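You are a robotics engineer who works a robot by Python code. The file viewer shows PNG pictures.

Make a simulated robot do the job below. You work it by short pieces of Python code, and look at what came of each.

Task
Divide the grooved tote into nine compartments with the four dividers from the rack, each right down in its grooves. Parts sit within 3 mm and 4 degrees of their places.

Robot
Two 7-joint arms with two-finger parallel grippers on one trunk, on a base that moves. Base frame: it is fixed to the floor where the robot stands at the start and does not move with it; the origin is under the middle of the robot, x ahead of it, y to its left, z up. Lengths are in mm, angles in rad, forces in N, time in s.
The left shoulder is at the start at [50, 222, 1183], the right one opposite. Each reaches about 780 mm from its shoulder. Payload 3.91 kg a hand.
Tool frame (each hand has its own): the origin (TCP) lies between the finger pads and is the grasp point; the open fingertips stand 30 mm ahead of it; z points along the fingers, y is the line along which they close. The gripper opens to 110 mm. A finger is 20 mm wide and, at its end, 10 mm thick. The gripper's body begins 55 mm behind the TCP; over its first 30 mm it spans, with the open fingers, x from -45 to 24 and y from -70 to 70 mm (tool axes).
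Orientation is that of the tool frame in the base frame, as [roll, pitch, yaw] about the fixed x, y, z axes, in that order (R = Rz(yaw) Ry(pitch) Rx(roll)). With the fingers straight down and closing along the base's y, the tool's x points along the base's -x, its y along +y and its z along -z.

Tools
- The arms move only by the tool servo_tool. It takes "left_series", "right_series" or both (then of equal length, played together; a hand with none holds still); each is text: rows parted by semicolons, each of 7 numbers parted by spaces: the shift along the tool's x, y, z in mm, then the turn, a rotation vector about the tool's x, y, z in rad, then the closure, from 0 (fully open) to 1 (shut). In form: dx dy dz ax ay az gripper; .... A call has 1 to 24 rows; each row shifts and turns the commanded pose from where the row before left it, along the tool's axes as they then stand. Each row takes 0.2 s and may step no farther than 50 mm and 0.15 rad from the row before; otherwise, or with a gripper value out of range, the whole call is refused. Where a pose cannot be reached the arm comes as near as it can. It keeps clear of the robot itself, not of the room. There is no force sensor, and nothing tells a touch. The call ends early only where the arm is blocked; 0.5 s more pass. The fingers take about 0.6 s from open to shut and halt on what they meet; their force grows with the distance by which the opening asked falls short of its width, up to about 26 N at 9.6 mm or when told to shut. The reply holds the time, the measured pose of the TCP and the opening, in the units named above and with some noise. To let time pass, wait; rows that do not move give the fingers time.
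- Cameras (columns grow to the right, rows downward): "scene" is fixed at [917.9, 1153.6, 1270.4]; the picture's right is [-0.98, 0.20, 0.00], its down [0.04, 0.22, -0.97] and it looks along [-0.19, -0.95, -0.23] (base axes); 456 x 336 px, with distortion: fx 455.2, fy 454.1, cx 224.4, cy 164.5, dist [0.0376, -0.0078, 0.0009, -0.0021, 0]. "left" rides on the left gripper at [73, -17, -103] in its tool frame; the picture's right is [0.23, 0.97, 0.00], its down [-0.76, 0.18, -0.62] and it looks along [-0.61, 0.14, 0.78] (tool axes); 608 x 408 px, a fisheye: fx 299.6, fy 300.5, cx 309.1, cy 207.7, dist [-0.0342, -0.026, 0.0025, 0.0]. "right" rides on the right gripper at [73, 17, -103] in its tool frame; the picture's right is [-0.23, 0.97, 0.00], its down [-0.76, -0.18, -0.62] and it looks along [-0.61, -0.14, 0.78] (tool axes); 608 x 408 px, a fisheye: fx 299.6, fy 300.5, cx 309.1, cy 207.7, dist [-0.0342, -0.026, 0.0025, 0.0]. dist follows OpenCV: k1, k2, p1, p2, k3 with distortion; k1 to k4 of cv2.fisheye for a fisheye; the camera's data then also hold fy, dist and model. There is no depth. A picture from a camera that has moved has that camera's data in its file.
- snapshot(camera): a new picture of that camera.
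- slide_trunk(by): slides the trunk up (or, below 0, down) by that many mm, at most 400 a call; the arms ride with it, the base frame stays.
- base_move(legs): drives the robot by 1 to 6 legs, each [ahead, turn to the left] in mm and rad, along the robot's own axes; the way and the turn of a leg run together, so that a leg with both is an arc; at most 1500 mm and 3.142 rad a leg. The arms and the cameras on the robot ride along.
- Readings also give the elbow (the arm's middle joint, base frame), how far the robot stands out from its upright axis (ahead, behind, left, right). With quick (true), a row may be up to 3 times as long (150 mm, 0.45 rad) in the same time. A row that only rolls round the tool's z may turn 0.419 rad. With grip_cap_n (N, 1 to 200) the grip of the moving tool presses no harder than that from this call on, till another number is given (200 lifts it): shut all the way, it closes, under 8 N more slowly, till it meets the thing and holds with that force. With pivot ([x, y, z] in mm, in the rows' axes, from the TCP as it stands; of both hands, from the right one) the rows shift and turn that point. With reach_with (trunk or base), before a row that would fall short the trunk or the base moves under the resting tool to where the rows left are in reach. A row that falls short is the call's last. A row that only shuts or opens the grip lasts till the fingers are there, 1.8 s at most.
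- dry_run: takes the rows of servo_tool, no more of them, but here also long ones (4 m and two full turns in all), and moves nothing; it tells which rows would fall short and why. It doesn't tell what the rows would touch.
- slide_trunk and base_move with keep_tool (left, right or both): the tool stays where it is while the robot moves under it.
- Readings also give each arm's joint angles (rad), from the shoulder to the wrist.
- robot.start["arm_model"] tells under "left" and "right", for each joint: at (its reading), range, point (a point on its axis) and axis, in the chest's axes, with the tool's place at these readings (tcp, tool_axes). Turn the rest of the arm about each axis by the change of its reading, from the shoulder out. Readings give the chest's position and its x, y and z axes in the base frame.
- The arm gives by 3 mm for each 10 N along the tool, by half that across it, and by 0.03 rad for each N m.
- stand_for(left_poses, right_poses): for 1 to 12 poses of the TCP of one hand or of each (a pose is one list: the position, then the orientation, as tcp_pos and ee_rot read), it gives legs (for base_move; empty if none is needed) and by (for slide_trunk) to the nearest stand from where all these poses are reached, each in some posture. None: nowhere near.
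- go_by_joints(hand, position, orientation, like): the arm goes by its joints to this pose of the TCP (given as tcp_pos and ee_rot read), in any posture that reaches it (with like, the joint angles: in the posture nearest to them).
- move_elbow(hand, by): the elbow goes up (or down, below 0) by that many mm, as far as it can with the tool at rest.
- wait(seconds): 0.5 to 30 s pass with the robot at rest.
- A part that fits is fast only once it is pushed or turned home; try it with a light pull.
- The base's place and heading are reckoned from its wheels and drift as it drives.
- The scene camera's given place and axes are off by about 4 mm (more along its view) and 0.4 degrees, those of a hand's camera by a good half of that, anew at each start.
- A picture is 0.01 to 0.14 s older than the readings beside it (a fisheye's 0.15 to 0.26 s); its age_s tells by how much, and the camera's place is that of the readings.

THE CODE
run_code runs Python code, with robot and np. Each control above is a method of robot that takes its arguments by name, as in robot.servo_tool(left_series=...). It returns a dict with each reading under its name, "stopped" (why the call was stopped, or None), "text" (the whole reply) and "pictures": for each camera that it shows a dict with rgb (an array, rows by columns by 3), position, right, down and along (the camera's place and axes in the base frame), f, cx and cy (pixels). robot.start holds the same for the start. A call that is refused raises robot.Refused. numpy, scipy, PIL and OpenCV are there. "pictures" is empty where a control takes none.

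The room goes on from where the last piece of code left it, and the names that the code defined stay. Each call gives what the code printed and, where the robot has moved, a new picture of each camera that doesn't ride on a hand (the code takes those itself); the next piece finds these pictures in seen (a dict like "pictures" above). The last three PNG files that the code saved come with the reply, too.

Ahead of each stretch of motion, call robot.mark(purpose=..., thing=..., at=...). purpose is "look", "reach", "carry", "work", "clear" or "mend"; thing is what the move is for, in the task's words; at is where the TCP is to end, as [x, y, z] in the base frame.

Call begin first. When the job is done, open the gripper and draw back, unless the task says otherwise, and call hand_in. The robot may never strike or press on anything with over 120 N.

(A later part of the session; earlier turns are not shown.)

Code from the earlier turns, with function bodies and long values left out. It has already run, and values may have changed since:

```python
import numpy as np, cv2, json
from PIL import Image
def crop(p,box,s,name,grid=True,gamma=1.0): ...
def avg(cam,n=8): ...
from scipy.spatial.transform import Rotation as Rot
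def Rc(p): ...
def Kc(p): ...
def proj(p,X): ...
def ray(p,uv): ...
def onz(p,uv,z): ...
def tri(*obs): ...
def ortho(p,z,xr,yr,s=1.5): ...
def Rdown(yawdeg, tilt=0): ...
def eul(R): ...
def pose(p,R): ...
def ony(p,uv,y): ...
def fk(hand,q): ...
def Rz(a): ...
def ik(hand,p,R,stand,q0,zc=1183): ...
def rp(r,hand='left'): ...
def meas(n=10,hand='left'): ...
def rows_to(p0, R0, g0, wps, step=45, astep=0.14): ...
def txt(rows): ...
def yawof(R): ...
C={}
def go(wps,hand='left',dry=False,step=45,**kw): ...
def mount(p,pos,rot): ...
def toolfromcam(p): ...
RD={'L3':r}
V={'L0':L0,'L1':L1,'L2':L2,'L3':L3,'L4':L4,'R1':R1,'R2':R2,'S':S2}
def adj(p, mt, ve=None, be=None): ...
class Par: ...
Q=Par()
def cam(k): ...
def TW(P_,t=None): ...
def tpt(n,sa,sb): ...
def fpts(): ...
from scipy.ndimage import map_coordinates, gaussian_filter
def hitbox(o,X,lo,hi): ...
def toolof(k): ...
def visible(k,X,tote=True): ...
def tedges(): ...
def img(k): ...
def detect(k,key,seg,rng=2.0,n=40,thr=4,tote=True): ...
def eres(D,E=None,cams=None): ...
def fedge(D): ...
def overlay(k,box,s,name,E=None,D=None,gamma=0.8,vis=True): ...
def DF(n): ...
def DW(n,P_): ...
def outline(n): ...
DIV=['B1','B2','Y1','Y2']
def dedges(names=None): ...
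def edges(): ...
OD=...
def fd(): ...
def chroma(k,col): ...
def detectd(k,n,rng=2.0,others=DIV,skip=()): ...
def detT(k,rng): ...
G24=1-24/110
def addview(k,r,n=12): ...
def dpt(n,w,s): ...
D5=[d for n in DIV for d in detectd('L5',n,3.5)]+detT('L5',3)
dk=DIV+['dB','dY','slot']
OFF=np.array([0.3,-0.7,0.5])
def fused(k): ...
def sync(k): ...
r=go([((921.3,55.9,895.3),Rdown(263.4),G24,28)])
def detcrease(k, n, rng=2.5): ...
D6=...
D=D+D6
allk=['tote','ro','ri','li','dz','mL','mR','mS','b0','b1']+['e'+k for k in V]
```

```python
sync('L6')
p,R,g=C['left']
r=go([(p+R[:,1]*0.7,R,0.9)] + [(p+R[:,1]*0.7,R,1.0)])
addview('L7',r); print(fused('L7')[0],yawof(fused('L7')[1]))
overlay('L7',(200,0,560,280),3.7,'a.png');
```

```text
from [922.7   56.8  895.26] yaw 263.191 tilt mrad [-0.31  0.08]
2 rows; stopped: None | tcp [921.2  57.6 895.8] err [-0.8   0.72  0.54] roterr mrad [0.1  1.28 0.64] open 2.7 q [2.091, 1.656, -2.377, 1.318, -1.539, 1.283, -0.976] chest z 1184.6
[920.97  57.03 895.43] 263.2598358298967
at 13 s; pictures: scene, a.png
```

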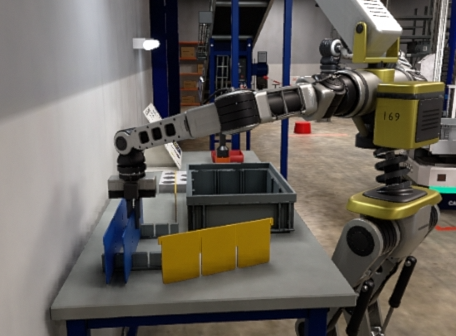

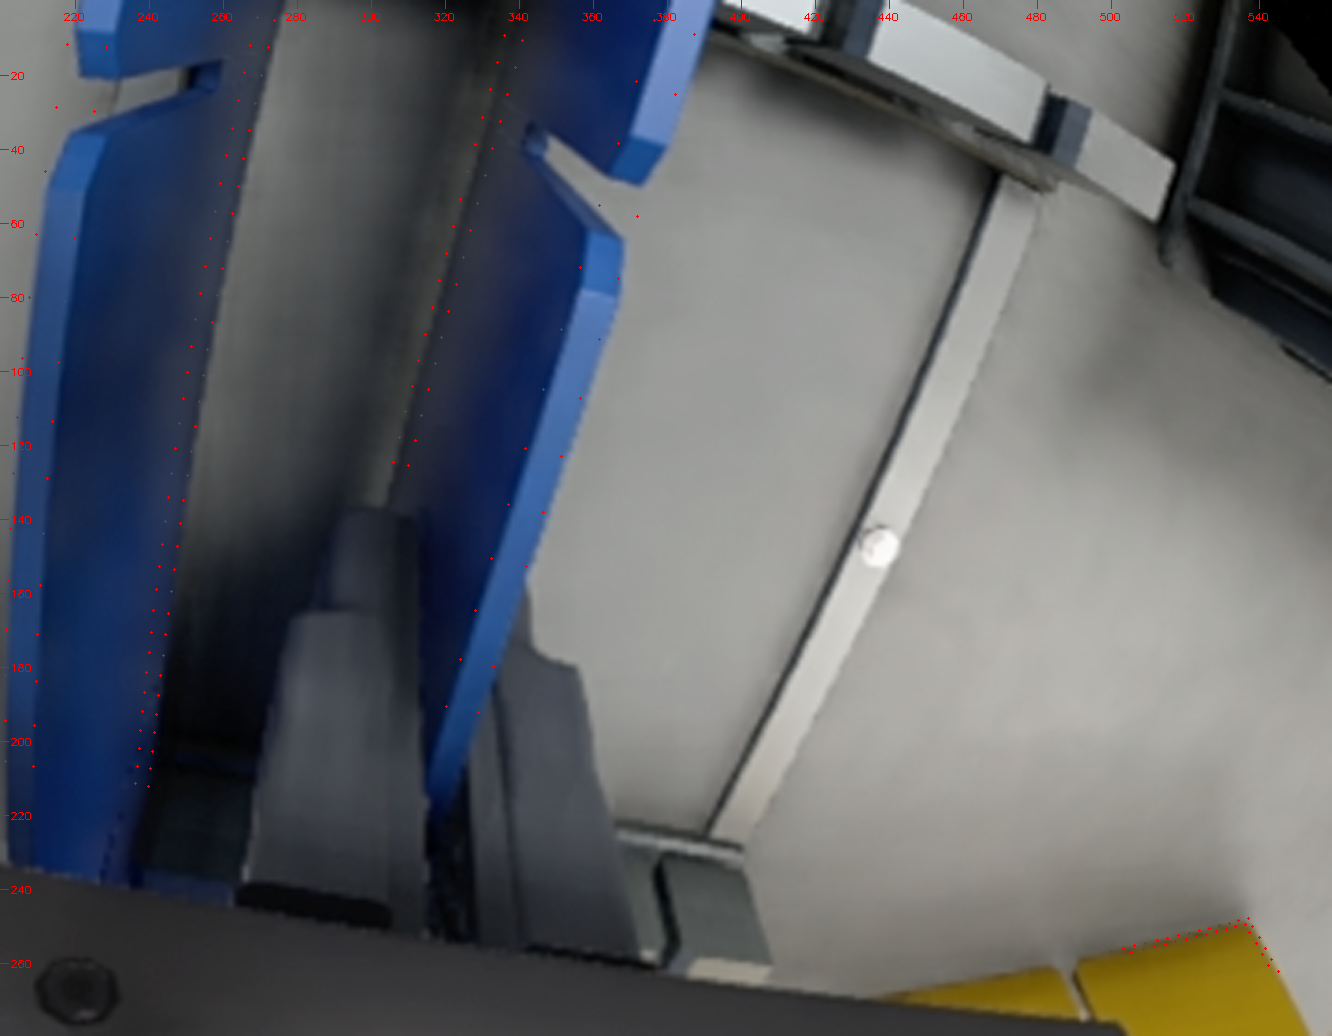

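```python
def rect(k,fn,ur,vr,s=8,gamma=.7):
    us=np.arange(ur[0],ur[1],1/s)+.5/s; vs=np.arange(vr[1],vr[0],-1/s)-.5/s; U,W=np.meshgrid(us,vs)
    uv=proj(cam(k),fn(U.ravel(),W.ravel())).astype(np.float32)
    a=cv2.remap(V[k]['rgb'],uv[:,0].reshape(U.shape),uv[:,1].reshape(U.shape),cv2.INTER_CUBIC)
    a=np.ascontiguousarray(((a/255.)**gamma*255).astype(np.uint8))
    for u in range(int(np.ceil(ur[0]/5))*5,int(ur[1])+1,5):
        c=int((u-ur[0])*s); cv2.line(a,(c,0),(c,8),(255,0,0),1); cv2.putText(a,str(u),(c-10,20),0,0.35,(255,0,0),1)
    for v in range(int(np.ceil(vr[0]/10))*10,int(vr[1])+1,10):
        c=int((vr[1]-v)*s); cv2.line(a,(0,c),(6,c),(255,0,0),1); cv2.putText(a,str(v),(7,c+4),0,0.35,(255,0,0),1)
    cv2.putText(a,k,(a.shape[1]-30,a.shape[0]-6),0,0.5,(255,255,0),1)
    return a
li=Q.v['li']; zl=-Q.v['dz'][0]
ims=[]
for k,sb,sa in [('L2',-1,-1),('L2',-1,1),('L3',-1,1),('L3',1,-1),('L3',1,1),('L4',1,-1),('L4',1,1)]:
    ims.append(rect(k,lambda u,w:TW(np.c_[u,np.full(len(u),sb*(li[1]-7)),w]),(sa*45-12,sa*45+12),(-120,-10)))
Image.fromarray(np.hstack(ims)).save('a.png')
ims=[]
for k,sb in [('L2',-1),('L2',1),('L3',-1),('L3',1),('R1',-1),('R1',1)]:
    ims.append(rect(k,lambda u,w:TW(np.c_[np.full(len(u),(li[0]-7)),u,w]),(sb*61.5-12,sb*61.5+12),(-120,-10)))
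Image.fromarray(np.hstack(ims)).save('b.png')
ims=[rect('L4',lambda u,w:TW(np.c_[w,u,np.full(len(u),zl)]),(48,76),(120,148),14)]
for k,sa in [('L2',-1),('L3',1)]:
    ims.append(rect(k,lambda u,w:TW(np.c_[u,w,np.full(len(u),zl)]),(sa*45-14,sa*45+14),(-198,-170),14))
Image.fromarray(np.hstack(ims)).save('c.png')
```

```text
at 13 s; pictures: a.png, b.png, c.png
```

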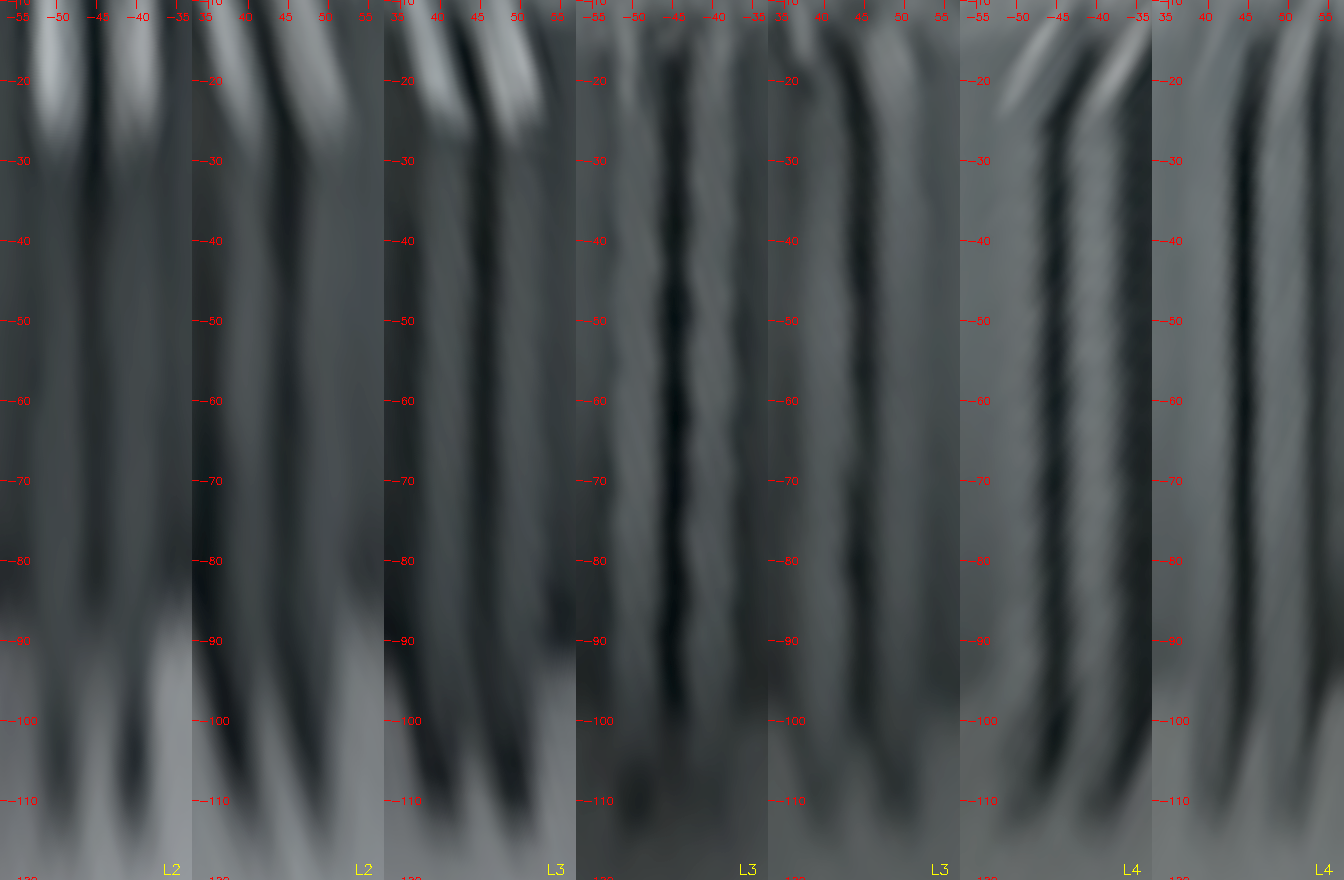

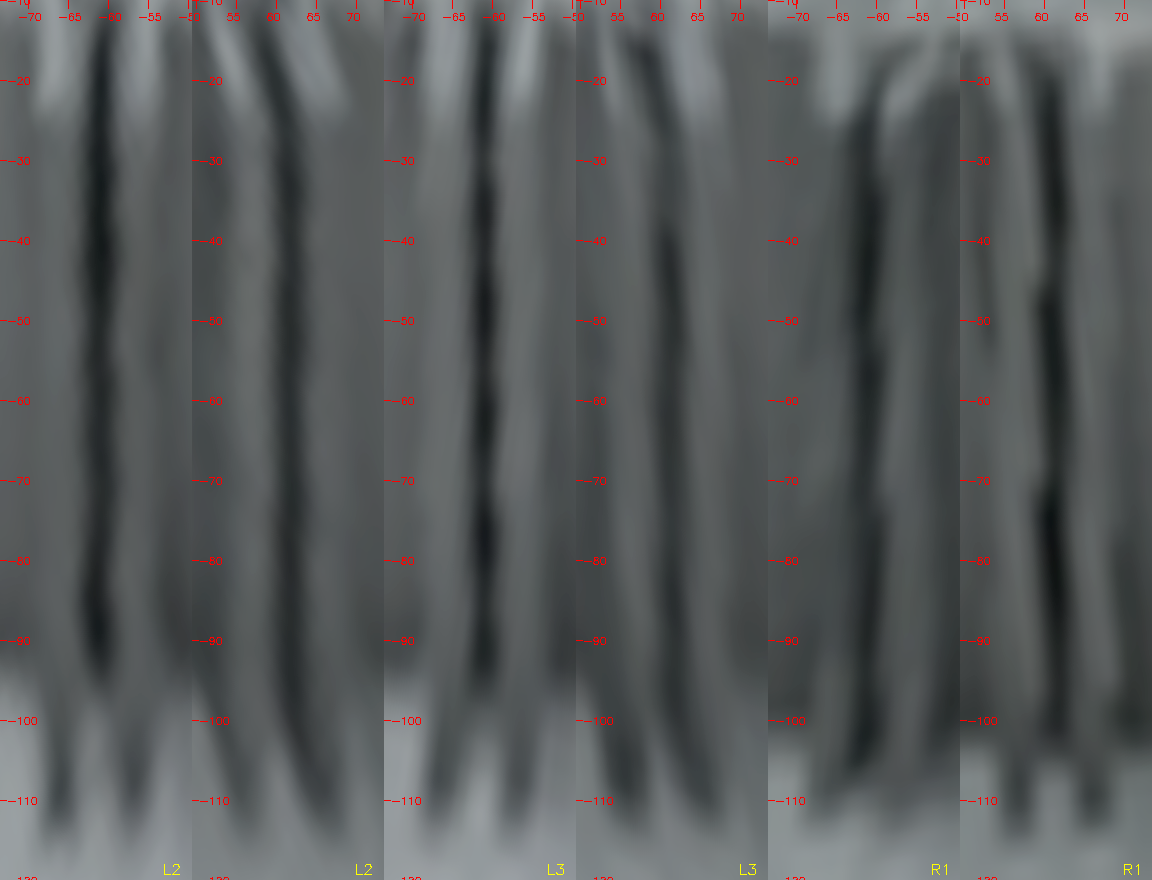

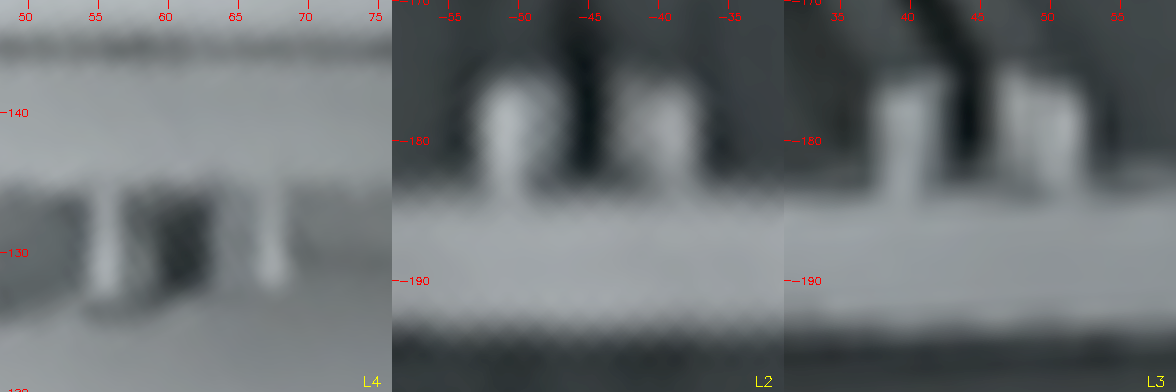

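```python
sync('L7'); p,R,g=C['left']
Rt=Rdown(263.4)
tgt=TW([45,1.1,0])[0]; print(tgt)
wps=[(p+[0,0,25],R,1,25),(p+[0,0,85],R,1,35),((910,47,1020),Rt,1),((875,12,1042),Rt,1,50),((688,-166,1042),Rt,1,50),((tgt[0]+6,tgt[1]+6,1030),Rt,1),((tgt[0],tgt[1],1013),Rt,1)]
go(wps,dry=True)
robot.mark(purpose="carry",thing="first blue divider",at=[float(tgt[0]),float(tgt[1]),893])
r=go(wps)
addview('L8',r); addview('S8',r); addview('R8',r); print(fused('L8')[0],yawof(fused('L8')[1]))
overlay('L8',(20,0,600,280),2.4,'a.png',tedges());
overlay('S8',(175,90,305,240),7,'b.png',tedges());
overlay('R8',(440,0,608,240),4,'c.png',tedges());
```

```text
from [920.97  57.03 895.43] yaw 263.26 tilt mrad [-1.5  -0.89]
[ 657.02 -196.65  916.45]
14 every row is in reach
14 rows; stopped: None | tcp [ 659.  -198.  1014.3] err [ 1.98 -1.35  1.3 ] roterr mrad [ 5.56 -4.24  5.98] open 2.7 q [1.977, 1.098, -1.993, 2.03, -1.433, 1.447, 0.243] chest z 1186.3
[ 657.66 -198.4  1014.18] 263.746234396229
at 16 s; pictures: scene, a.png, b.png, c.png
```

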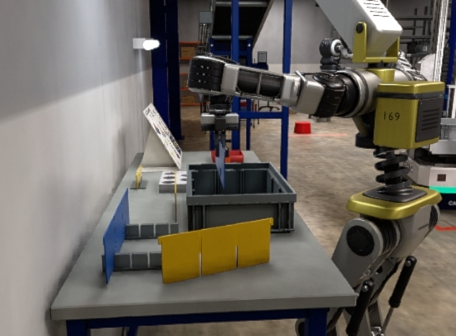

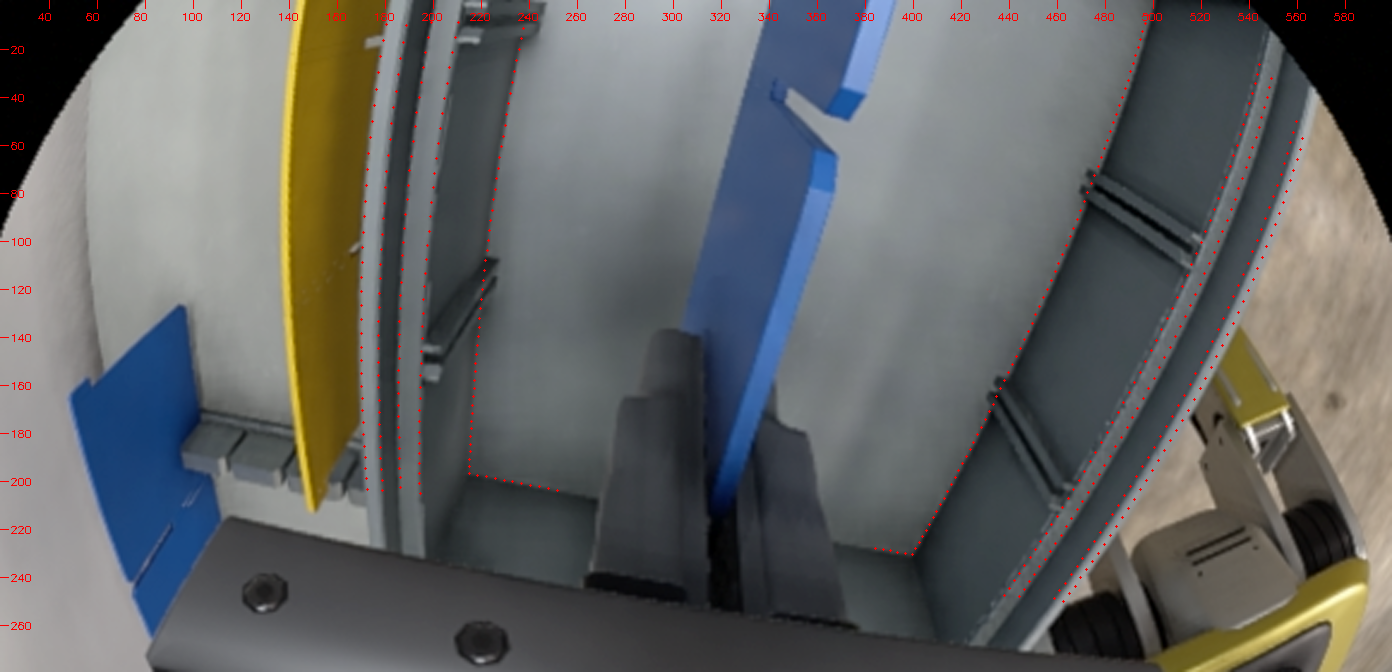

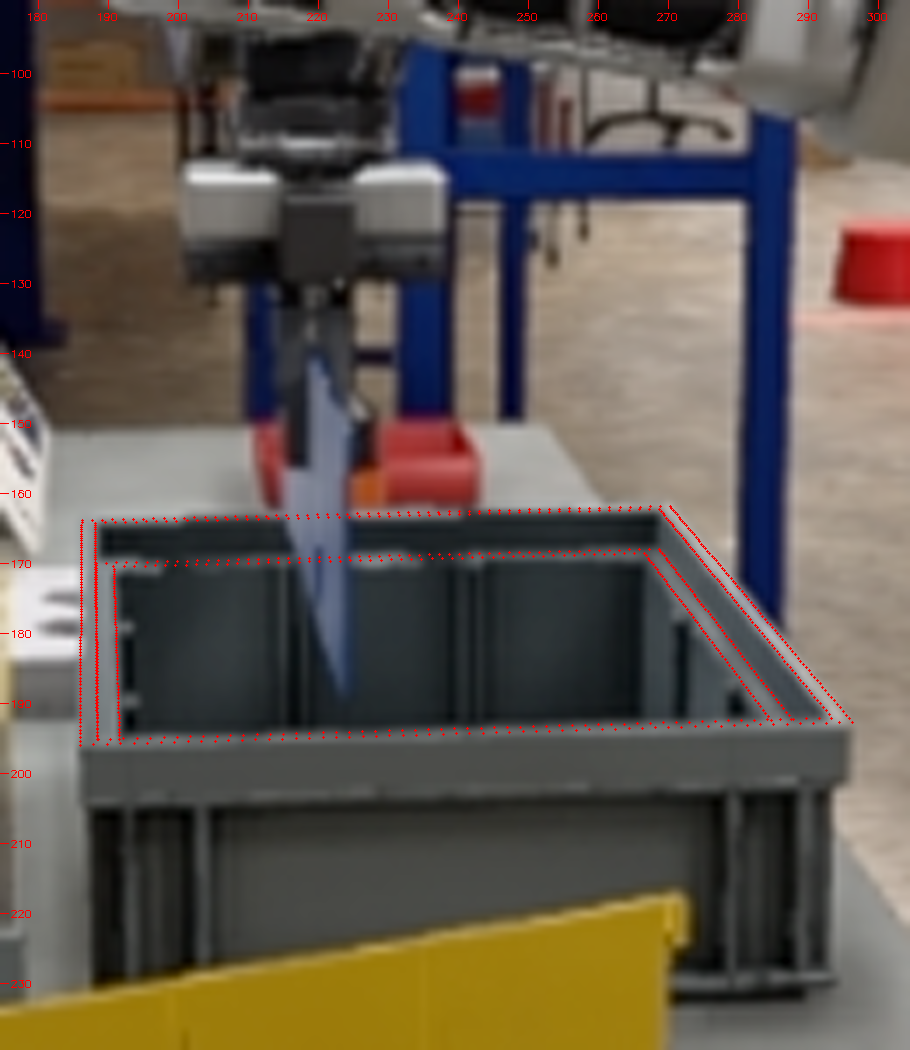

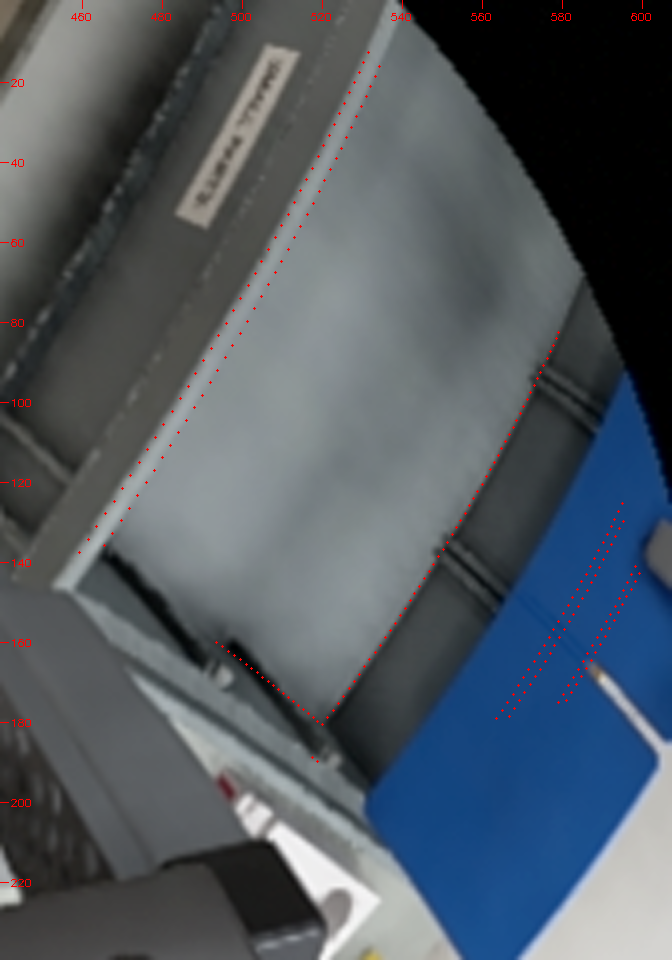

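```python
Q.add('rib',[7.0],[1.0]); Q.add('gr',[45.0,61.5],[.4,.4])
def gedges():
    E={}; li=Q.v['li']; rb=Q.v['rib'][0]; g=Q.v['gr']
    for s in (1,-1):
        for w in (1,-1):
            E['G','b',w,s]=TW([[s*g[0],w*(li[1]-rb),-30],[s*g[0],w*(li[1]-rb),-95]])
            E['G','a',w,s]=TW([[w*(li[0]-rb),s*g[1],-30],[w*(li[0]-rb),s*g[1],-95]])
    return E
ALLD=list(DIV)
def edges(): return {**tedges(),**dedges(ALLD),**gedges()}
def occl(k,X,names):
    c=cam(k); ok=np.ones(len(X),bool)
    for m in names:
        om,Rm=DF(m); d=Q.v['d'+m[0]]
        ok&=~hitbox((c['position']-om)@Rm,(X-om)@Rm,(-d[0]-3,-4,-d[3]-2),(d[0]+3,4,3))
    return ok
def detG(k,rng=1.5,names=(),skip=()):
    c=cam(k); out=[]
    for key,seg in gedges().items():
        if key in skip: continue
        t=np.linspace(0,1,14); X=seg[0]+np.outer(t,seg[1]-seg[0]); ok=visible(k,X)&occl(k,X,names); t=t[ok];X=X[ok]
        if len(t)<4: continue
        uv=proj(c,X); tg=proj(c,X+[0,0,-1])-uv; ln=np.linalg.norm(tg,axis=1)
        if ln.mean()*65<12: continue
        v=c['position']-X.mean(0); v=v@Rz(np.radians(Q.v['tote'][2])); ax=0 if key[1]=='a' else 1
        if -key[2]*v[ax]<0.9*abs(v[1-ax]): continue
        tg/=ln[:,None]; nm=np.c_[-tg[:,1],tg[:,0]]; ss=np.arange(-rng,rng+.01,.1); al=np.arange(-2,2.1,1)
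        G=uv[:,None,None,:]+ss[None,:,None,None]*nm[:,None,None,:]+al[None,None,:,None]*tg[:,None,None,:]
        I=gaussian_filter(sum(img(k))/3,0.6); pr=map_coordinates(I,[G[...,1],G[...,0]],order=3).mean(2)
        i=pr.argmin(1); ok=(i>0)&(i<len(ss)-1)
        if ok.sum()>=4: out.append(dict(k=k,key=key,t=t[ok],uv=(uv+ss[i][:,None]*nm)[ok],nm=nm[ok],w=0.8))
    return out
def detT(k,rng,names=()):
    out=[]
    for key,seg in tedges().items():
        if key[0]=='LI' or (k[0]=='S' and key[0]=='LO'): continue
        d=detect(k,key,seg,rng)
        if d:
            ok=occl(k,seg[0]+np.outer(d['t'],seg[1]-seg[0]),names)
            if ok.sum()>=3: out.append({**d,'t':d['t'][ok],'uv':d['uv'][ok],'nm':d['nm'][ok]})
    return out
def predheld(k,n,along,depth,col):
    p,R=fused(k); o=p+R[:,0]*along-R[:,2]*depth
    X=-R[:,0]; Z=-R[:,2]; M=np.c_[X,np.cross(Z,X),Z]; yaw=np.degrees(np.arctan2(X[1],X[0])); rv=Rot.from_matrix(Rz(np.radians(yaw)).T@M).as_rotvec()*1000
    Q.add(n,[*o,yaw,rv[0],rv[1]],[3,3,3,.6,10,10])
    if n not in ALLD: ALLD.append(n)
predheld('L8','Bh8',1.1,19.5,'B'); print(Q.v['Bh8'])
V['S8']['position']=V['S']['position']
D=D+[d for k in ['L2','L3','L4','R1'] for d in detG(k)]
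crop(V['L8'],(330,20,410,100),10,'a.png',gamma=.8)
def det8(rng):
    o=[]
    for k in ['L8','S8','R8']:
        o+=detT(k,rng,['Bh8'])+detectd(k,'Bh8',rng*(2 if k=='L8' else 1),others=[])
        if k!='S8': o+=detG(k,min(rng,1.8),['Bh8'])
    o+=detectd('L8','Y2',rng,others=['Bh8'])+detectd('L8','B2',rng,others=['Bh8'])+detcrease('L8','Bh8',rng*1.5)
    return o
D8=det8(2.5)
for d,e in zip(D8,eres(D8)): print(d['k'],d['key'],len(e),np.round(np.median(e),2),np.round(e.std(),2))
```

```text
[ 657.47 -199.59 1033.67   83.75   -3.25   -5.12]
L8 ('RO', 'a', 1) 18 -0.5 0.23
L8 ('RO', 'a', -1) 8 2.0 0.27
L8 ('RI', 'a', 1) 19 0.0 0.29
L8 ('RI', 'a', -1) 27 1.38 0.33
L8 ('LO', 'a', 1) 21 -0.25 0.27
L8 ('LO', 'a', -1) 31 1.62 0.4
L8 ('F', 'a', 1) 25 -0.13 0.57
L8 ('F', 'b', 1) 11 0.37 0.26
L8 ('F', 'a', -1) 37 1.0 0.59
L8 ('Bh8', 'top', 1) 11 -2.75 0.71
L8 ('Bh8', 'bot', -1) 16 0.5 0.43
L8 ('G', 'a', -1, 1) 14 0.1 0.05
L8 ('G', 'a', 1, -1) 14 0.65 0.25
L8 ('G', 'a', -1, -1) 14 0.0 0.09
S8 ('RO', 'a', 1) 40 0.37 0.96
S8 ('RO', 'b', 1) 40 -0.87 0.51
S8 ('RO', 'a', -1) 40 -1.56 0.87
S8 ('RO', 'b', -1) 34 0.5 0.3
S8 ('RI', 'a', 1) 11 0.25 0.91
S8 ('RI', 'b', 1) 40 -0.12 0.38
S8 ('RI', 'a', -1) 40 -0.12 0.86
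S8 ('RI', 'b', -1) 34 0.0 0.3
S8 ('Bh8', 'top', 1) 29 -0.75 0.19
S8 ('Bh8', 'bot', -1) 47 -0.5 0.3
S8 ('Bh8', 'e+', 1) 14 0.0 0.15
S8 ('Bh8', 'e-', -1) 6 0.06 0.17
R8 ('RO', 'a', -1) 23 0.62 0.1
R8 ('RI', 'a', -1) 24 0.5 0.17
R8 ('F', 'a', 1) 31 -0.12 0.46
R8 ('F', 'b', -1) 11 -0.12 1.41
R8 ('Bh8', 'top', -1) 3 -0.63 0.06
R8 ('Bh8', 'bot', 1) 31 -0.25 0.09
R8 ('G', 'a', 1, 1) 8 -0.3 0.03
R8 ('G', 'a', 1, -1) 8 -0.3 0.03
L8 ('Y2', 'top', -1) 33 -0.25 0.29
L8 ('Y2', 'e+', 1) 7 0.5 0.22
L8 ('B2', 'bot', 1) 12 0.5 0.16
L8 ('B2', 'e-', -1) 14 -1.0 0.15
L8 ('B2', 'r-', -1) 4 -1.06 0.06
L8 ('Bh8', 'top', -1) 18 2.56 0.51
at 16 s; pictures: a.png
```

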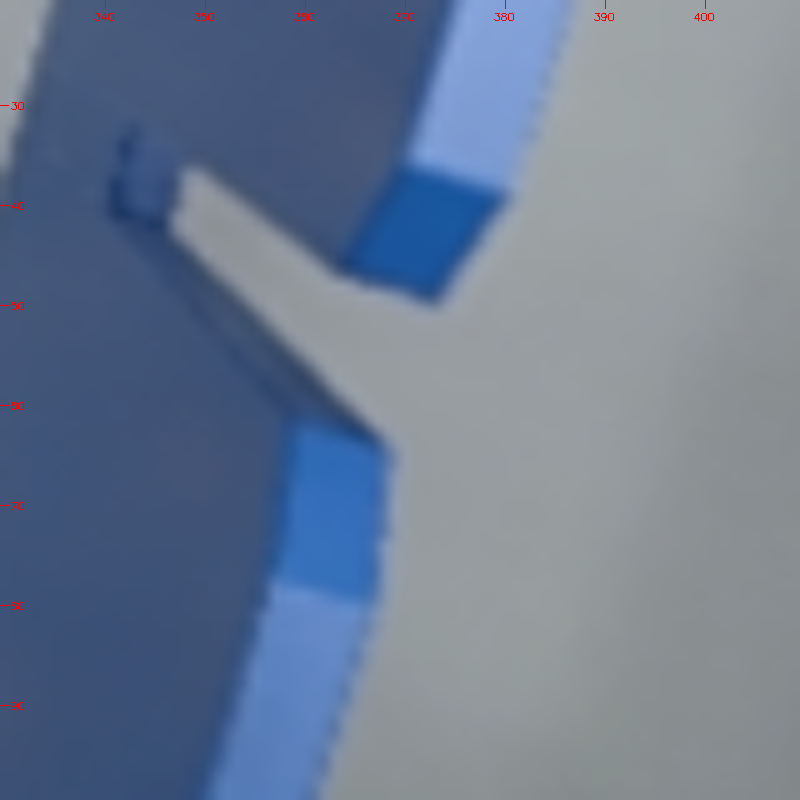

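```python
Q.v['eS'][:]=0; Q.sd['eS'][:]=0.01
OD['L8']=[('Bh8','S',-1,368.5,58.0)]
OD['R8']=[('Bh8','B',-1,530,200.5),('Bh8','S',-1,605.5,187.5)][:1]
def keys_all(): return ['tote','ro','ri','li','dz','rib','gr','mL','mR','mS','b0','b1']+['e'+k for k in V if k[0]!='S' and any(d['k']==k for d in D+D8)]+ALLD+['dB','dY','slot']
def rel(n,axis,pos):
    # divider against its groove line: offsets in tote axes
    t=Q.v['tote']; B=Rz(np.radians(t[2])); c0=np.array([t[0],t[1],t[3]]); Le,Lb,he,H,th=Q.v['d'+n[0]]
    P_=(DW(n,[[-Lb,0,-H],[Lb,0,-H],[0,0,0]])-c0)@B
    print(n,'bottom corners & top middle in tote frame (a,b,z)\n',P_); return P_
D8=[d for d in D8 if d['k']!='S8' or d['key'][0]=='Bh8']
import time; t0=time.time()
Q.solve(lambda:np.r_[fedge(D+D8),fd()*0.7],keys_all(),loss='soft_l1',fs=1.0)
D8=[d for d in det8(1.25) if d['k']!='S8' or d['key'][0]=='Bh8']
Q.solve(lambda:np.r_[fedge(D+D8),fd()*0.7],keys_all(),loss='cauchy',fs=1.0); print(time.time()-t0)
Q.show(keys_all()); rel('Bh8',0,45)
for d,e in zip(D8,eres(D8)): print(d['k'],d['key'],len(e),np.round(np.median(e),2),np.round(e.std(),2))
print(fd()[-4:]*.6)
```

```text
196.84086155891418
tote [ 612.08 -192.88   -6.65  916.58] +- [0.33 0.34 0.07 1.04]
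ro [150.14 200.02] +- [0.18 0.23]
ri [143.41 193.31] +- [0.17 0.22]
li [134.51 184.58] +- [0.23 0.27]
dz [ 20.74 113.49] +- [0.16 0.39]
rib [7.54] +- [0.27]
gr [44.85 61.27] +- [0.13 0.13]
mL [-2.11 -0.03  2.44 -4.53 -0.03  1.46] +- [0.37 0.7  0.83 0.79 0.92 1.06]
mR [-0.2  -0.05 -2.56 -0.51 -2.72 -1.15] +- [0.69 0.95 0.96 1.34 1.22 1.3 ]
mS [ 8.95  7.51 -0.5   8.94 -4.84  4.41] +- [2.16 1.85 1.89 1.19 1.54 1.7 ]
b0 [0.18 2.36 9.86] +- [1.03 1.1  1.83]
b1 [-0.55  1.58 11.78] +- [0.79 0.93 1.26]
eL0 [0.   0.02 0.45 0.39 0.2  0.04] +- [0.6  0.6  0.49 0.87 0.97 1.1 ]
eL1 [ 0.34  0.18  0.18  0.81 -0.79  0.17] +- [0.54 0.53 0.45 0.88 0.94 0.99]
eL2 [ 0.44 -0.1   0.12 -1.03 -0.31  0.51] +- [0.48 0.49 0.31 0.86 0.88 0.68]
eL3 [-0.42 -0.47 -0.22 -1.73  0.07 -3.3 ] +- [0.42 0.43 0.29 0.79 0.84 0.62]
eL4 [-0.88 -0.35 -0.08 -1.85  2.91 -3.36] +- [0.35 0.36 0.3  0.82 0.79 0.64]
eR1 [-0.36 -0.14  0.47 -0.05 -0.52  0.16] +- [0.54 0.53 0.52 0.93 0.94 0.97]
eR2 [-0.43  0.1  -0.16  0.2   0.38  0.02] +- [0.46 0.52 0.53 0.97 0.84 0.96]
eL5 [ 0.29  0.02 -0.3   0.83 -0.2   0.49] +- [0.33 0.37 0.35 0.93 0.93 0.78]
eL6 [0.06 0.12 0.85 0.47 0.7  0.52] +- [0.31 0.32 0.29 0.67 0.65 0.61]
eL8 [ 0.13  0.23 -1.05  0.09 -0.54  1.62] +- [0.33 0.33 0.25 0.62 0.62 0.54]
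eR8 [ 0.28 -0.04  0.    0.04  0.08 -0.12] +- [0.36 0.37 0.38 0.66 0.63 0.65]
B1 [921.83  55.37 914.77  83.29  -4.59   0.87] +- [0.46 0.56 1.12 0.09 1.78 1.9 ]
B2 [961.88  50.67 914.99  83.29  -4.05   0.08] +- [0.5  0.6  1.14 0.1  2.29 2.21]
Y1 [736.76 208.6  907.47  13.69   1.26  -0.48] +- [0.57 0.52 1.1  0.12 2.01 1.58]
Y2 [ 795.75 -218.01  907.25   84.8    -2.32   -0.02] +- [0.44 0.5  1.14 0.13 2.34 1.86]
Bh8 [ 657.35 -199.54 1033.87   83.58   -7.26   -9.42] +- [0.4  0.59 1.18 0.12 2.05 5.09]
dB [189.55 182.29  14.01 109.15   3.  ] +- [0.41 0.32 5.   0.53 0.05]
dY [139.94 132.42  14.12 109.55   3.07] +- [0.41 0.26 5.   0.45 0.24]
slot [61.03 45.51] +- [0.41 0.63]
Bh8 bottom corners & top middle in tote frame (a,b,z)
 [[  47.26 -182.63    6.43]
 [  45.8   181.94    9.86]
 [  45.74   -1.37  117.29]]
L8 ('RO', 'a', 1) 18 -0.09 0.16
L8 ('RO', 'a', -1) 24 0.29 0.28
L8 ('RI', 'a', 1) 19 0.2 0.19
L8 ('RI', 'a', -1) 27 -0.07 0.11
L8 ('LO', 'a', 1) 21 -0.14 0.17
L8 ('LO', 'a', -1) 31 0.11 0.16
L8 ('F', 'a', 1) 23 -0.07 0.27
L8 ('F', 'b', 1) 11 0.14 0.17
L8 ('F', 'a', -1) 36 -0.01 0.23
L8 ('Bh8', 'top', 1) 11 0.07 0.43
L8 ('Bh8', 'bot', -1) 16 0.05 0.23
L8 ('G', 'a', -1, 1) 14 0.23 0.05
L8 ('G', 'a', 1, -1) 14 0.11 0.33
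L8 ('G', 'a', -1, -1) 14 -0.06 0.07
S8 ('Bh8', 'top', 1) 29 -0.56 0.17
S8 ('Bh8', 'bot', -1) 48 -0.44 0.28
S8 ('Bh8', 'e+', 1) 14 -0.1 0.15
S8 ('Bh8', 'e-', -1) 6 -0.1 0.15
R8 ('RO', 'a', -1) 23 0.02 0.11
R8 ('RI', 'a', -1) 23 0.16 0.18
R8 ('F', 'a', 1) 30 -0.21 0.11
R8 ('F', 'b', -1) 8 -0.43 0.61
R8 ('Bh8', 'bot', 1) 31 0.04 0.1
R8 ('G', 'a', 1, 1) 8 -0.16 0.05
R8 ('G', 'a', 1, -1) 8 -0.0 0.05
L8 ('Y2', 'top', -1) 33 0.1 0.17
L8 ('Y2', 'e+', 1) 7 0.02 0.22
L8 ('B2', 'bot', 1) 12 0.04 0.13
L8 ('B2', 'e-', -1) 14 -0.14 0.15
L8 ('B2', 'r-', -1) 4 -0.13 0.05
L8 ('Bh8', 'top', -1) 21 0.02 0.47
[ 0.25  0.13 -0.02  0.54]
at 16 s; pictures: none, as the robot has not moved
```

```python
D=D+D8; D8=[]
Q.v['Bh8'][5]=-7.0
def target(k,n,a,b,zbot,yawrel):
    t=Q.v['tote']; H=Q.v['d'+n[0]][3]
    od=TW([a,b,zbot+H])[0]; Rd=Rz(np.radians(t[2]+yawrel)); o,R=DF(n); p,Rt=fused(k); dR=Rd@R.T
    return od+dR@(p-o), dR@Rt
def local(k,n,along,depth,slotuv=None,others=(),extra=(),rng=2.0,prev=None,tote=False,gskip=()):
    # fit this view's error and the held divider
    if prev is None: predheld(k,n,along,depth,n[0])
    else:
        k0,n0=prev; c0=cam(k0); o0,R0=DF(n0); c1=cam(k); M=Rc(c1).T@Rc(c0); o=c1['position']+M@(o0-c0['position']); M=M@R0
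        yaw=np.degrees(np.arctan2(M[1,0],M[0,0])); rv=Rot.from_matrix(Rz(np.radians(yaw)).T@M).as_rotvec()*1000
        Q.add(n,[*o,yaw,rv[0],rv[1]],[2,2,2,.4,6,5])
    names=[n]+list(others)
    def E_(): return {**tedges(),**dedges(names),**gedges()}
    def det(r):
        o=detT(k,r,names)+detG(k,min(r,1.8),names,gskip)+detectd(k,n,r*1.5,others=others)+detcrease(k,n,r*1.5)
        for m in others: o+=detectd(k,m,r,others=names)
        for kk in extra:
            o+=detectd(kk,n,min(r,1.5),others=others)
            if kk[0]=='R': o+=detT(kk,min(r,1.5),names)+detG(kk,1.5,names)
        return o
    ks=[n,'e'+k]+['e'+kk for kk in extra if kk[0]=='R']+(['tote'] if tote else [])
    for r in (rng,1.25):
        Dl=det(r)
        def f():
            e=np.concatenate([e*d['w']*(0.5 if d['k'][0]=='S' else 1)/(0.35*np.sqrt(max(1,len(e)/4))) for e,d in zip(eres(Dl,E_()),Dl)])
            if slotuv is not None: e=np.r_[e,(proj(cam(k),dpt(n,'S',-1))[0]-slotuv)/0.5]
            return e
        Q.solve(f,ks,loss='soft_l1' if r==rng else 'cauchy',fs=1.0)
    Q.show(ks)
    print(' | '.join('%s %s %d %.2f'%(d['k'],''.join(map(str,d['key'])),len(e),np.median(e)) for d,e in zip(Dl,eres(Dl,E_()))))
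    return rel(n,0,0)
sync('L8')
p,R=target('L8','Bh8',44.85,0,-14,90); print(p,yawof(R),R[:2,2]*1000)
r=go([(p,R,1,12)])
addview('L9',r); addview('S9',r); addview('R9',r); print(fused('L9')[0],yawof(fused('L9')[1]))
t0=time.time(); local('L9','Bh9',0,0,slotuv=(368.5,58.0),extra=['S9','R9'],prev=('L8','Bh8')); print(time.time()-t0)
crop(V['L9'],(330,20,410,100),8,'a.png',gamma=.8)
overlay('S9',(195,130,255,200),12,'b.png',{**dedges(['Bh9']),**gedges()});
overlay('R9',(480,130,608,230),8,'c.png',{**dedges(['Bh9']),**gedges()},vis=False);
```

```text
from [ 657.66 -198.4  1014.18] yaw 263.746 tilt mrad [3.79 4.74]
[ 656.79 -197.06  992.04] 263.51891934266934 [-4.22 -1.39]
2 rows; stopped: None | tcp [ 658.4 -195.7  989.3] err [ 1.61  1.36 -2.74] roterr mrad [-0.96  1.68 -2.09] open 2.7 q [1.923, 1.11, -2.011, 2.04, -1.482, 1.388, 0.237] chest z 1186.3
[ 657.41 -196.41  989.29] 263.3296324202466
Bh9 [ 657.86 -197.82 1010.37   83.01    1.55    2.33] +- [0.34 0.29 1.38 0.12 2.21 4.83]
eL9 [ 0.41  0.02  1.08  0.18 -0.36  0.69] +- [0.19 0.19 0.17 0.63 0.61 0.56]
eR9 [0.32 0.28 0.03 0.44 0.07 0.39] +- [0.3  0.35 0.35 0.63 0.54 0.63]
L9 ROa-1 4 0.57 | L9 RIa1 5 0.01 | L9 RIa-1 4 -0.36 | L9 LOa-1 5 -0.14 | L9 Fa1 24 0.62 | L9 Ga-11 14 0.37 | L9 Ga1-1 14 0.42 | L9 Ga-1-1 14 0.13 | L9 Bh9top1 11 -0.03 | L9 Bh9bot-1 16 0.01 | L9 Bh9top-1 22 0.05 | S9 Bh9top1 28 -0.45 | S9 Bh9bot-1 53 -0.29 | S9 Bh9e+1 12 -0.23 | S9 Bh9e--1 5 -0.42 | R9 ROa-1 23 0.13 | R9 RIa-1 24 0.13 | R9 Fa1 30 -0.25 | R9 Fb-1 10 -0.35
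Bh9 bottom corners & top middle in tote frame (a,b,z)
 [[  44.8  -182.15  -14.94]
 [  46.95  182.43  -15.79]
 [  46.04    0.39   93.79]]
3.6822519302368164
at 17 s; pictures: scene, a.png, b.png, c.png
```

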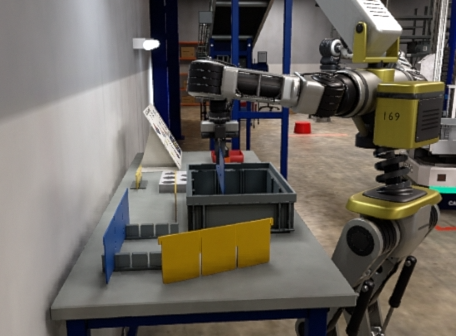

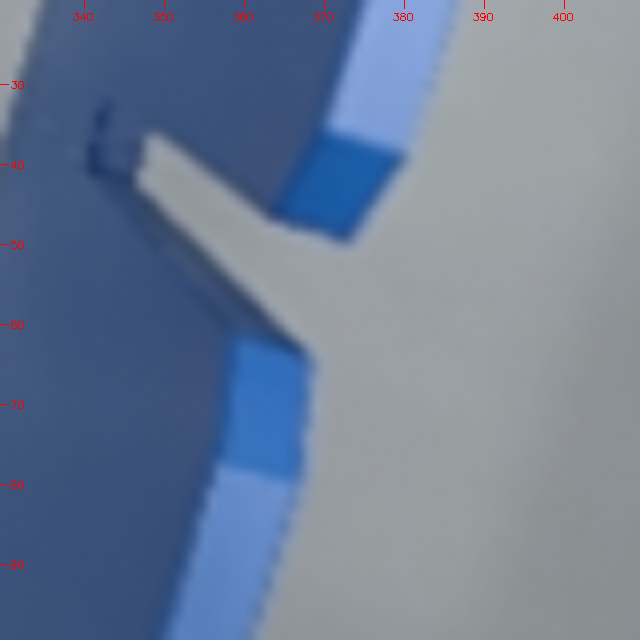

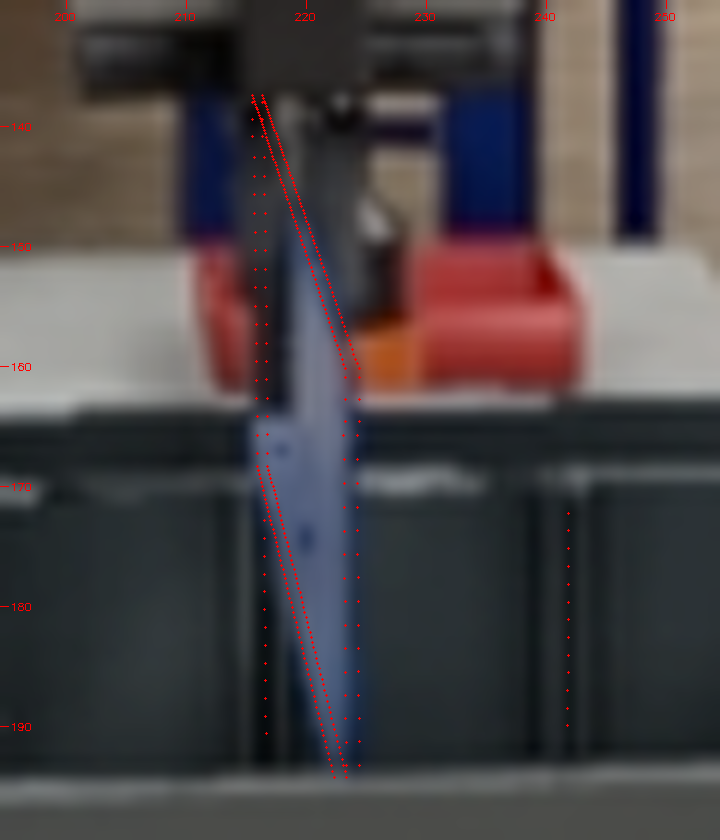

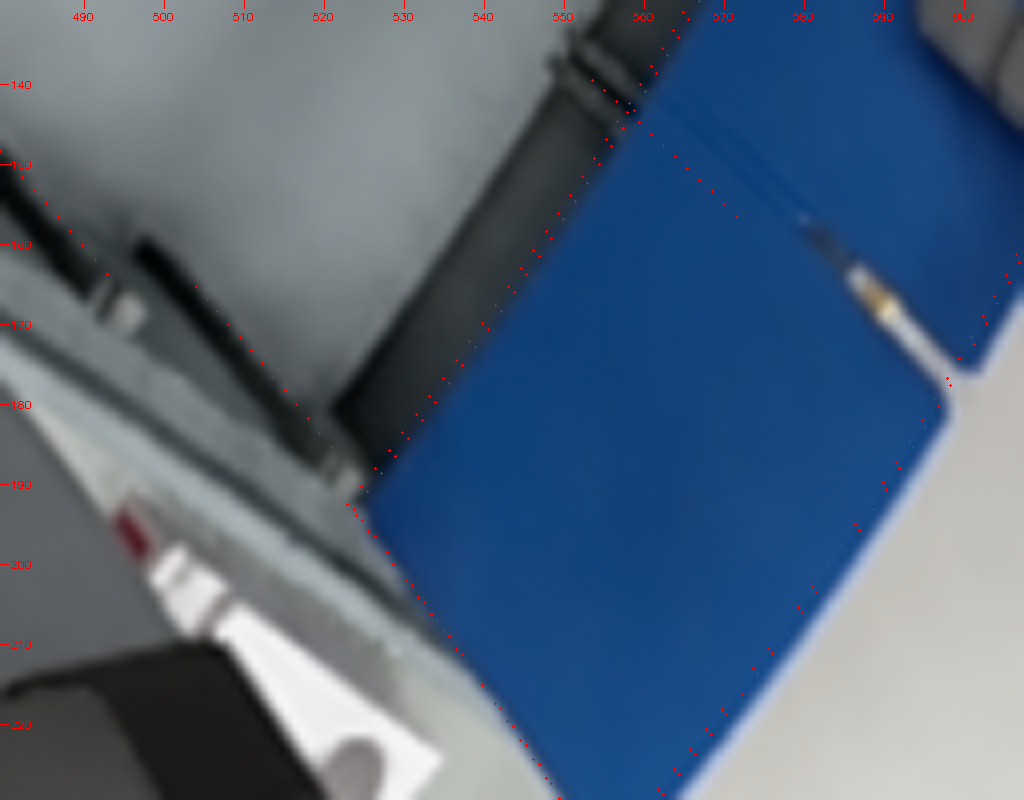

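```python
overlay('L9',(120,0,600,280),2.9,'a.png',{**tedges(),**gedges()});
print(V['L9']['position'],toolof('L9')[0],eul(toolof('L9')[1]),RD['L9']['left_tcp_pos'],RD['L9']['left_ee_rot'],V['L9']['age_s'])
```

```text
[ 666.1 -271.6 1092. ] [ 657.08 -197.5   988.78] [ 3.14 -0.   -1.69] [658.4, -195.7, 989.3] [3.136, -0.003, -1.686] 0.201
at 17 s; pictures: a.png
```

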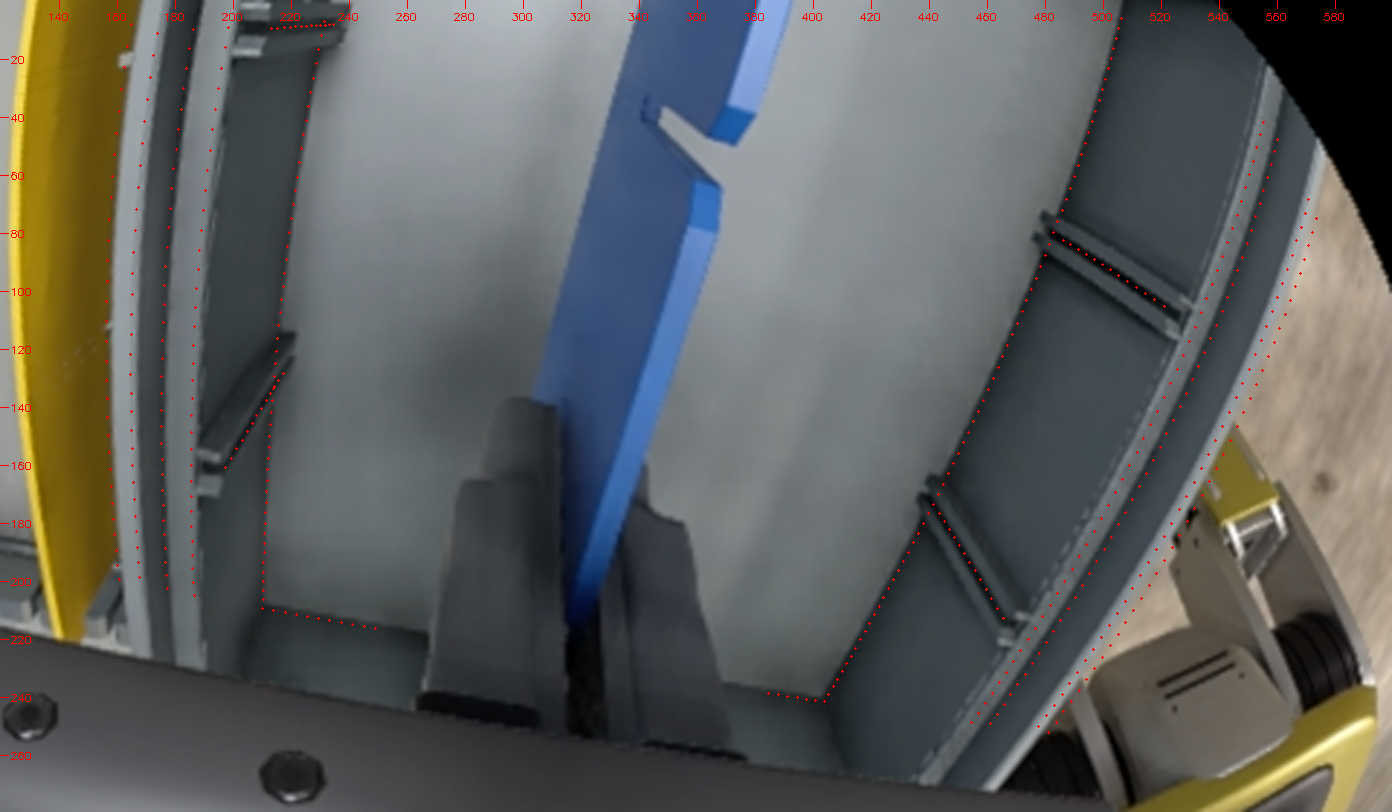

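```python
print([(k,RD[k]['time_s']) for k in RD if k[0]=='L'])
Q.sd['eL9']=np.array([2,2,3,4,4,4.]); Q.v['eL9'][:]=[0,0,3,0,0,0]
local('L9','Bh9',0,0,slotuv=(368.5,58.0),extra=['S9','R9'],prev=('L8','Bh8'),rng=2.5)
r=robot.wait(seconds=0.5); print(r['text'])
addview('L10',r); addview('S10',r); addview('R10',r); print(toolof('L10')[0])
Q.sd['eL10']=np.array([2,2,3,4,4,4.]); Q.v['eL10'][:]=[0,0,1.5,0,0,0]
local('L10','Bh10',0,0,slotuv=(368.5,58.0),extra=['S10','R10'],prev=('L8','Bh8'),rng=3)
print(np.abs(V['L10']['rgb'].astype(float)-V['L9']['rgb']).mean())
overlay('L10',(120,0,600,280),2.9,'a.png',{**tedges(),**gedges()});
```

```text
[('L3', 7.0), ('L4', 8.8), ('L5', 10.9), ('L6', 11.9), ('L7', 12.9), ('L8', 16.3), ('L9', 17.1)]
Bh9 [ 658.32 -197.98 1013.9    83.14    3.45    2.19] +- [0.34 0.31 0.51 0.11 2.11 4.04]
eL9 [ 1.   -0.14  3.97  1.71  0.51  3.62] +- [0.45 0.35 0.25 1.21 1.5  0.77]
eR9 [ 0.36  0.01 -0.08  0.1   0.1  -0.07] +- [0.3  0.33 0.35 0.62 0.54 0.59]
L9 ROa1 16 -0.13 | L9 ROa-1 22 0.31 | L9 RIa1 16 0.25 | L9 RIa-1 23 -0.25 | L9 LOa1 18 -0.13 | L9 LOa-1 26 -0.00 | L9 Fa1 24 -0.01 | L9 Fb1 11 0.02 | L9 Fa-1 36 -0.01 | L9 Ga-11 14 0.15 | L9 Ga1-1 14 -0.01 | L9 Ga-1-1 14 -0.14 | L9 Bh9top1 11 0.02 | L9 Bh9bot-1 16 0.01 | L9 Bh9top-1 22 0.09 | S9 Bh9top1 25 -0.14 | S9 Bh9bot-1 55 -0.49 | S9 Bh9e+1 12 -0.20 | S9 Bh9e--1 6 -0.21 | R9 Bh9top-1 6 -0.56 | R9 Bh9bot1 37 -0.18 | R9 ROa-1 23 0.11 | R9 RIa-1 24 0.11 | R9 Fa1 29 -0.25 | R9 Fb-1 10 -0.65 | R9 Ga11 4 -0.26 | R9 Ga1-1 4 -0.08
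Bh9 bottom corners & top middle in tote frame (a,b,z)
 [[  45.49 -182.24  -11.43]
 [  46.8   182.34  -12.22]
 [  46.52    0.29   97.32]]
time_s: 17.6
left_tcp_pos: [658.3, -195.6, 989.3]
left_ee_rot: [3.136, -0.003, -1.686]
left_opening: 2.7
left_joint angles: [1.925, 1.11, -2.011, 2.04, -1.48, 1.389, 0.237]
left_elbow: [738.5, 76.6, 1229.0]
right_tcp_pos: [247.5, -341.7, 1124.2]
right_ee_rot: [3.14, 0.001, 2.102]
right_opening: 109.9
right_joint angles: [2.005, 0.862, -1.534, 2.241, -1.121, 1.677, -1.733]
right_elbow: [-24.4, -428.7, 1274.5]
trunk travel left (down, up): [-427.0, 55.0]
robot x, y, heading: [227.4, -4.8, -1.038]
stands out: [481.0, 293.0, 550.0, 495.0]
chest position: [227.3, -1.9, 1186.3]
chest axes: [[0.5079, -0.8614, -0.0001], [0.8614, 0.5079, 0.0], [0.0001, 0.0, 1.0]]
[ 657.07 -197.32  988.73]
Bh10 [ 657.86 -197.45 1010.56   83.13    5.24    1.62] +- [0.34 0.31 0.5  0.11 2.1  4.06]
eL10 [ 0.36  0.46 -0.11  0.08  1.03  2.57] +- [0.45 0.35 0.25 1.19 1.51 0.77]
eR10 [ 0.35  0.25 -0.03  0.39  0.03  0.35] +- [0.3  0.35 0.35 0.63 0.54 0.63]
L10 ROa1 16 -0.12 | L10 ROa-1 21 0.26 | L10 RIa1 16 0.27 | L10 RIa-1 23 -0.24 | L10 LOa1 18 -0.05 | L10 LOa-1 27 0.00 | L10 Fa1 24 -0.01 | L10 Fb1 11 0.04 | L10 Fa-1 36 -0.02 | L10 Ga-11 14 0.13 | L10 Ga1-1 14 -0.03 | L10 Ga-1-1 14 -0.16 | L10 Bh10top1 11 0.12 | L10 Bh10bot-1 16 0.02 | L10 Bh10top-1 22 0.12 | S10 Bh10top1 29 -0.48 | S10 Bh10bot-1 53 -0.38 | S10 Bh10e+1 10 -0.30 | S10 Bh10e--1 6 -0.39 | R10 Bh10top-1 6 -0.51 | R10 Bh10bot1 38 -0.33 | R10 ROa-1 23 0.13 | R10 RIa-1 24 0.00 | R10 Fa1 29 -0.25 | R10 Fb-1 10 -0.42
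Bh10 bottom corners & top middle in tote frame (a,b,z)
 [[  44.72 -181.71  -14.87]
 [  46.13  182.88  -15.46]
 [  46.      0.76   93.98]]
4.251793891898865
at 18 s; pictures: scene, a.png
```

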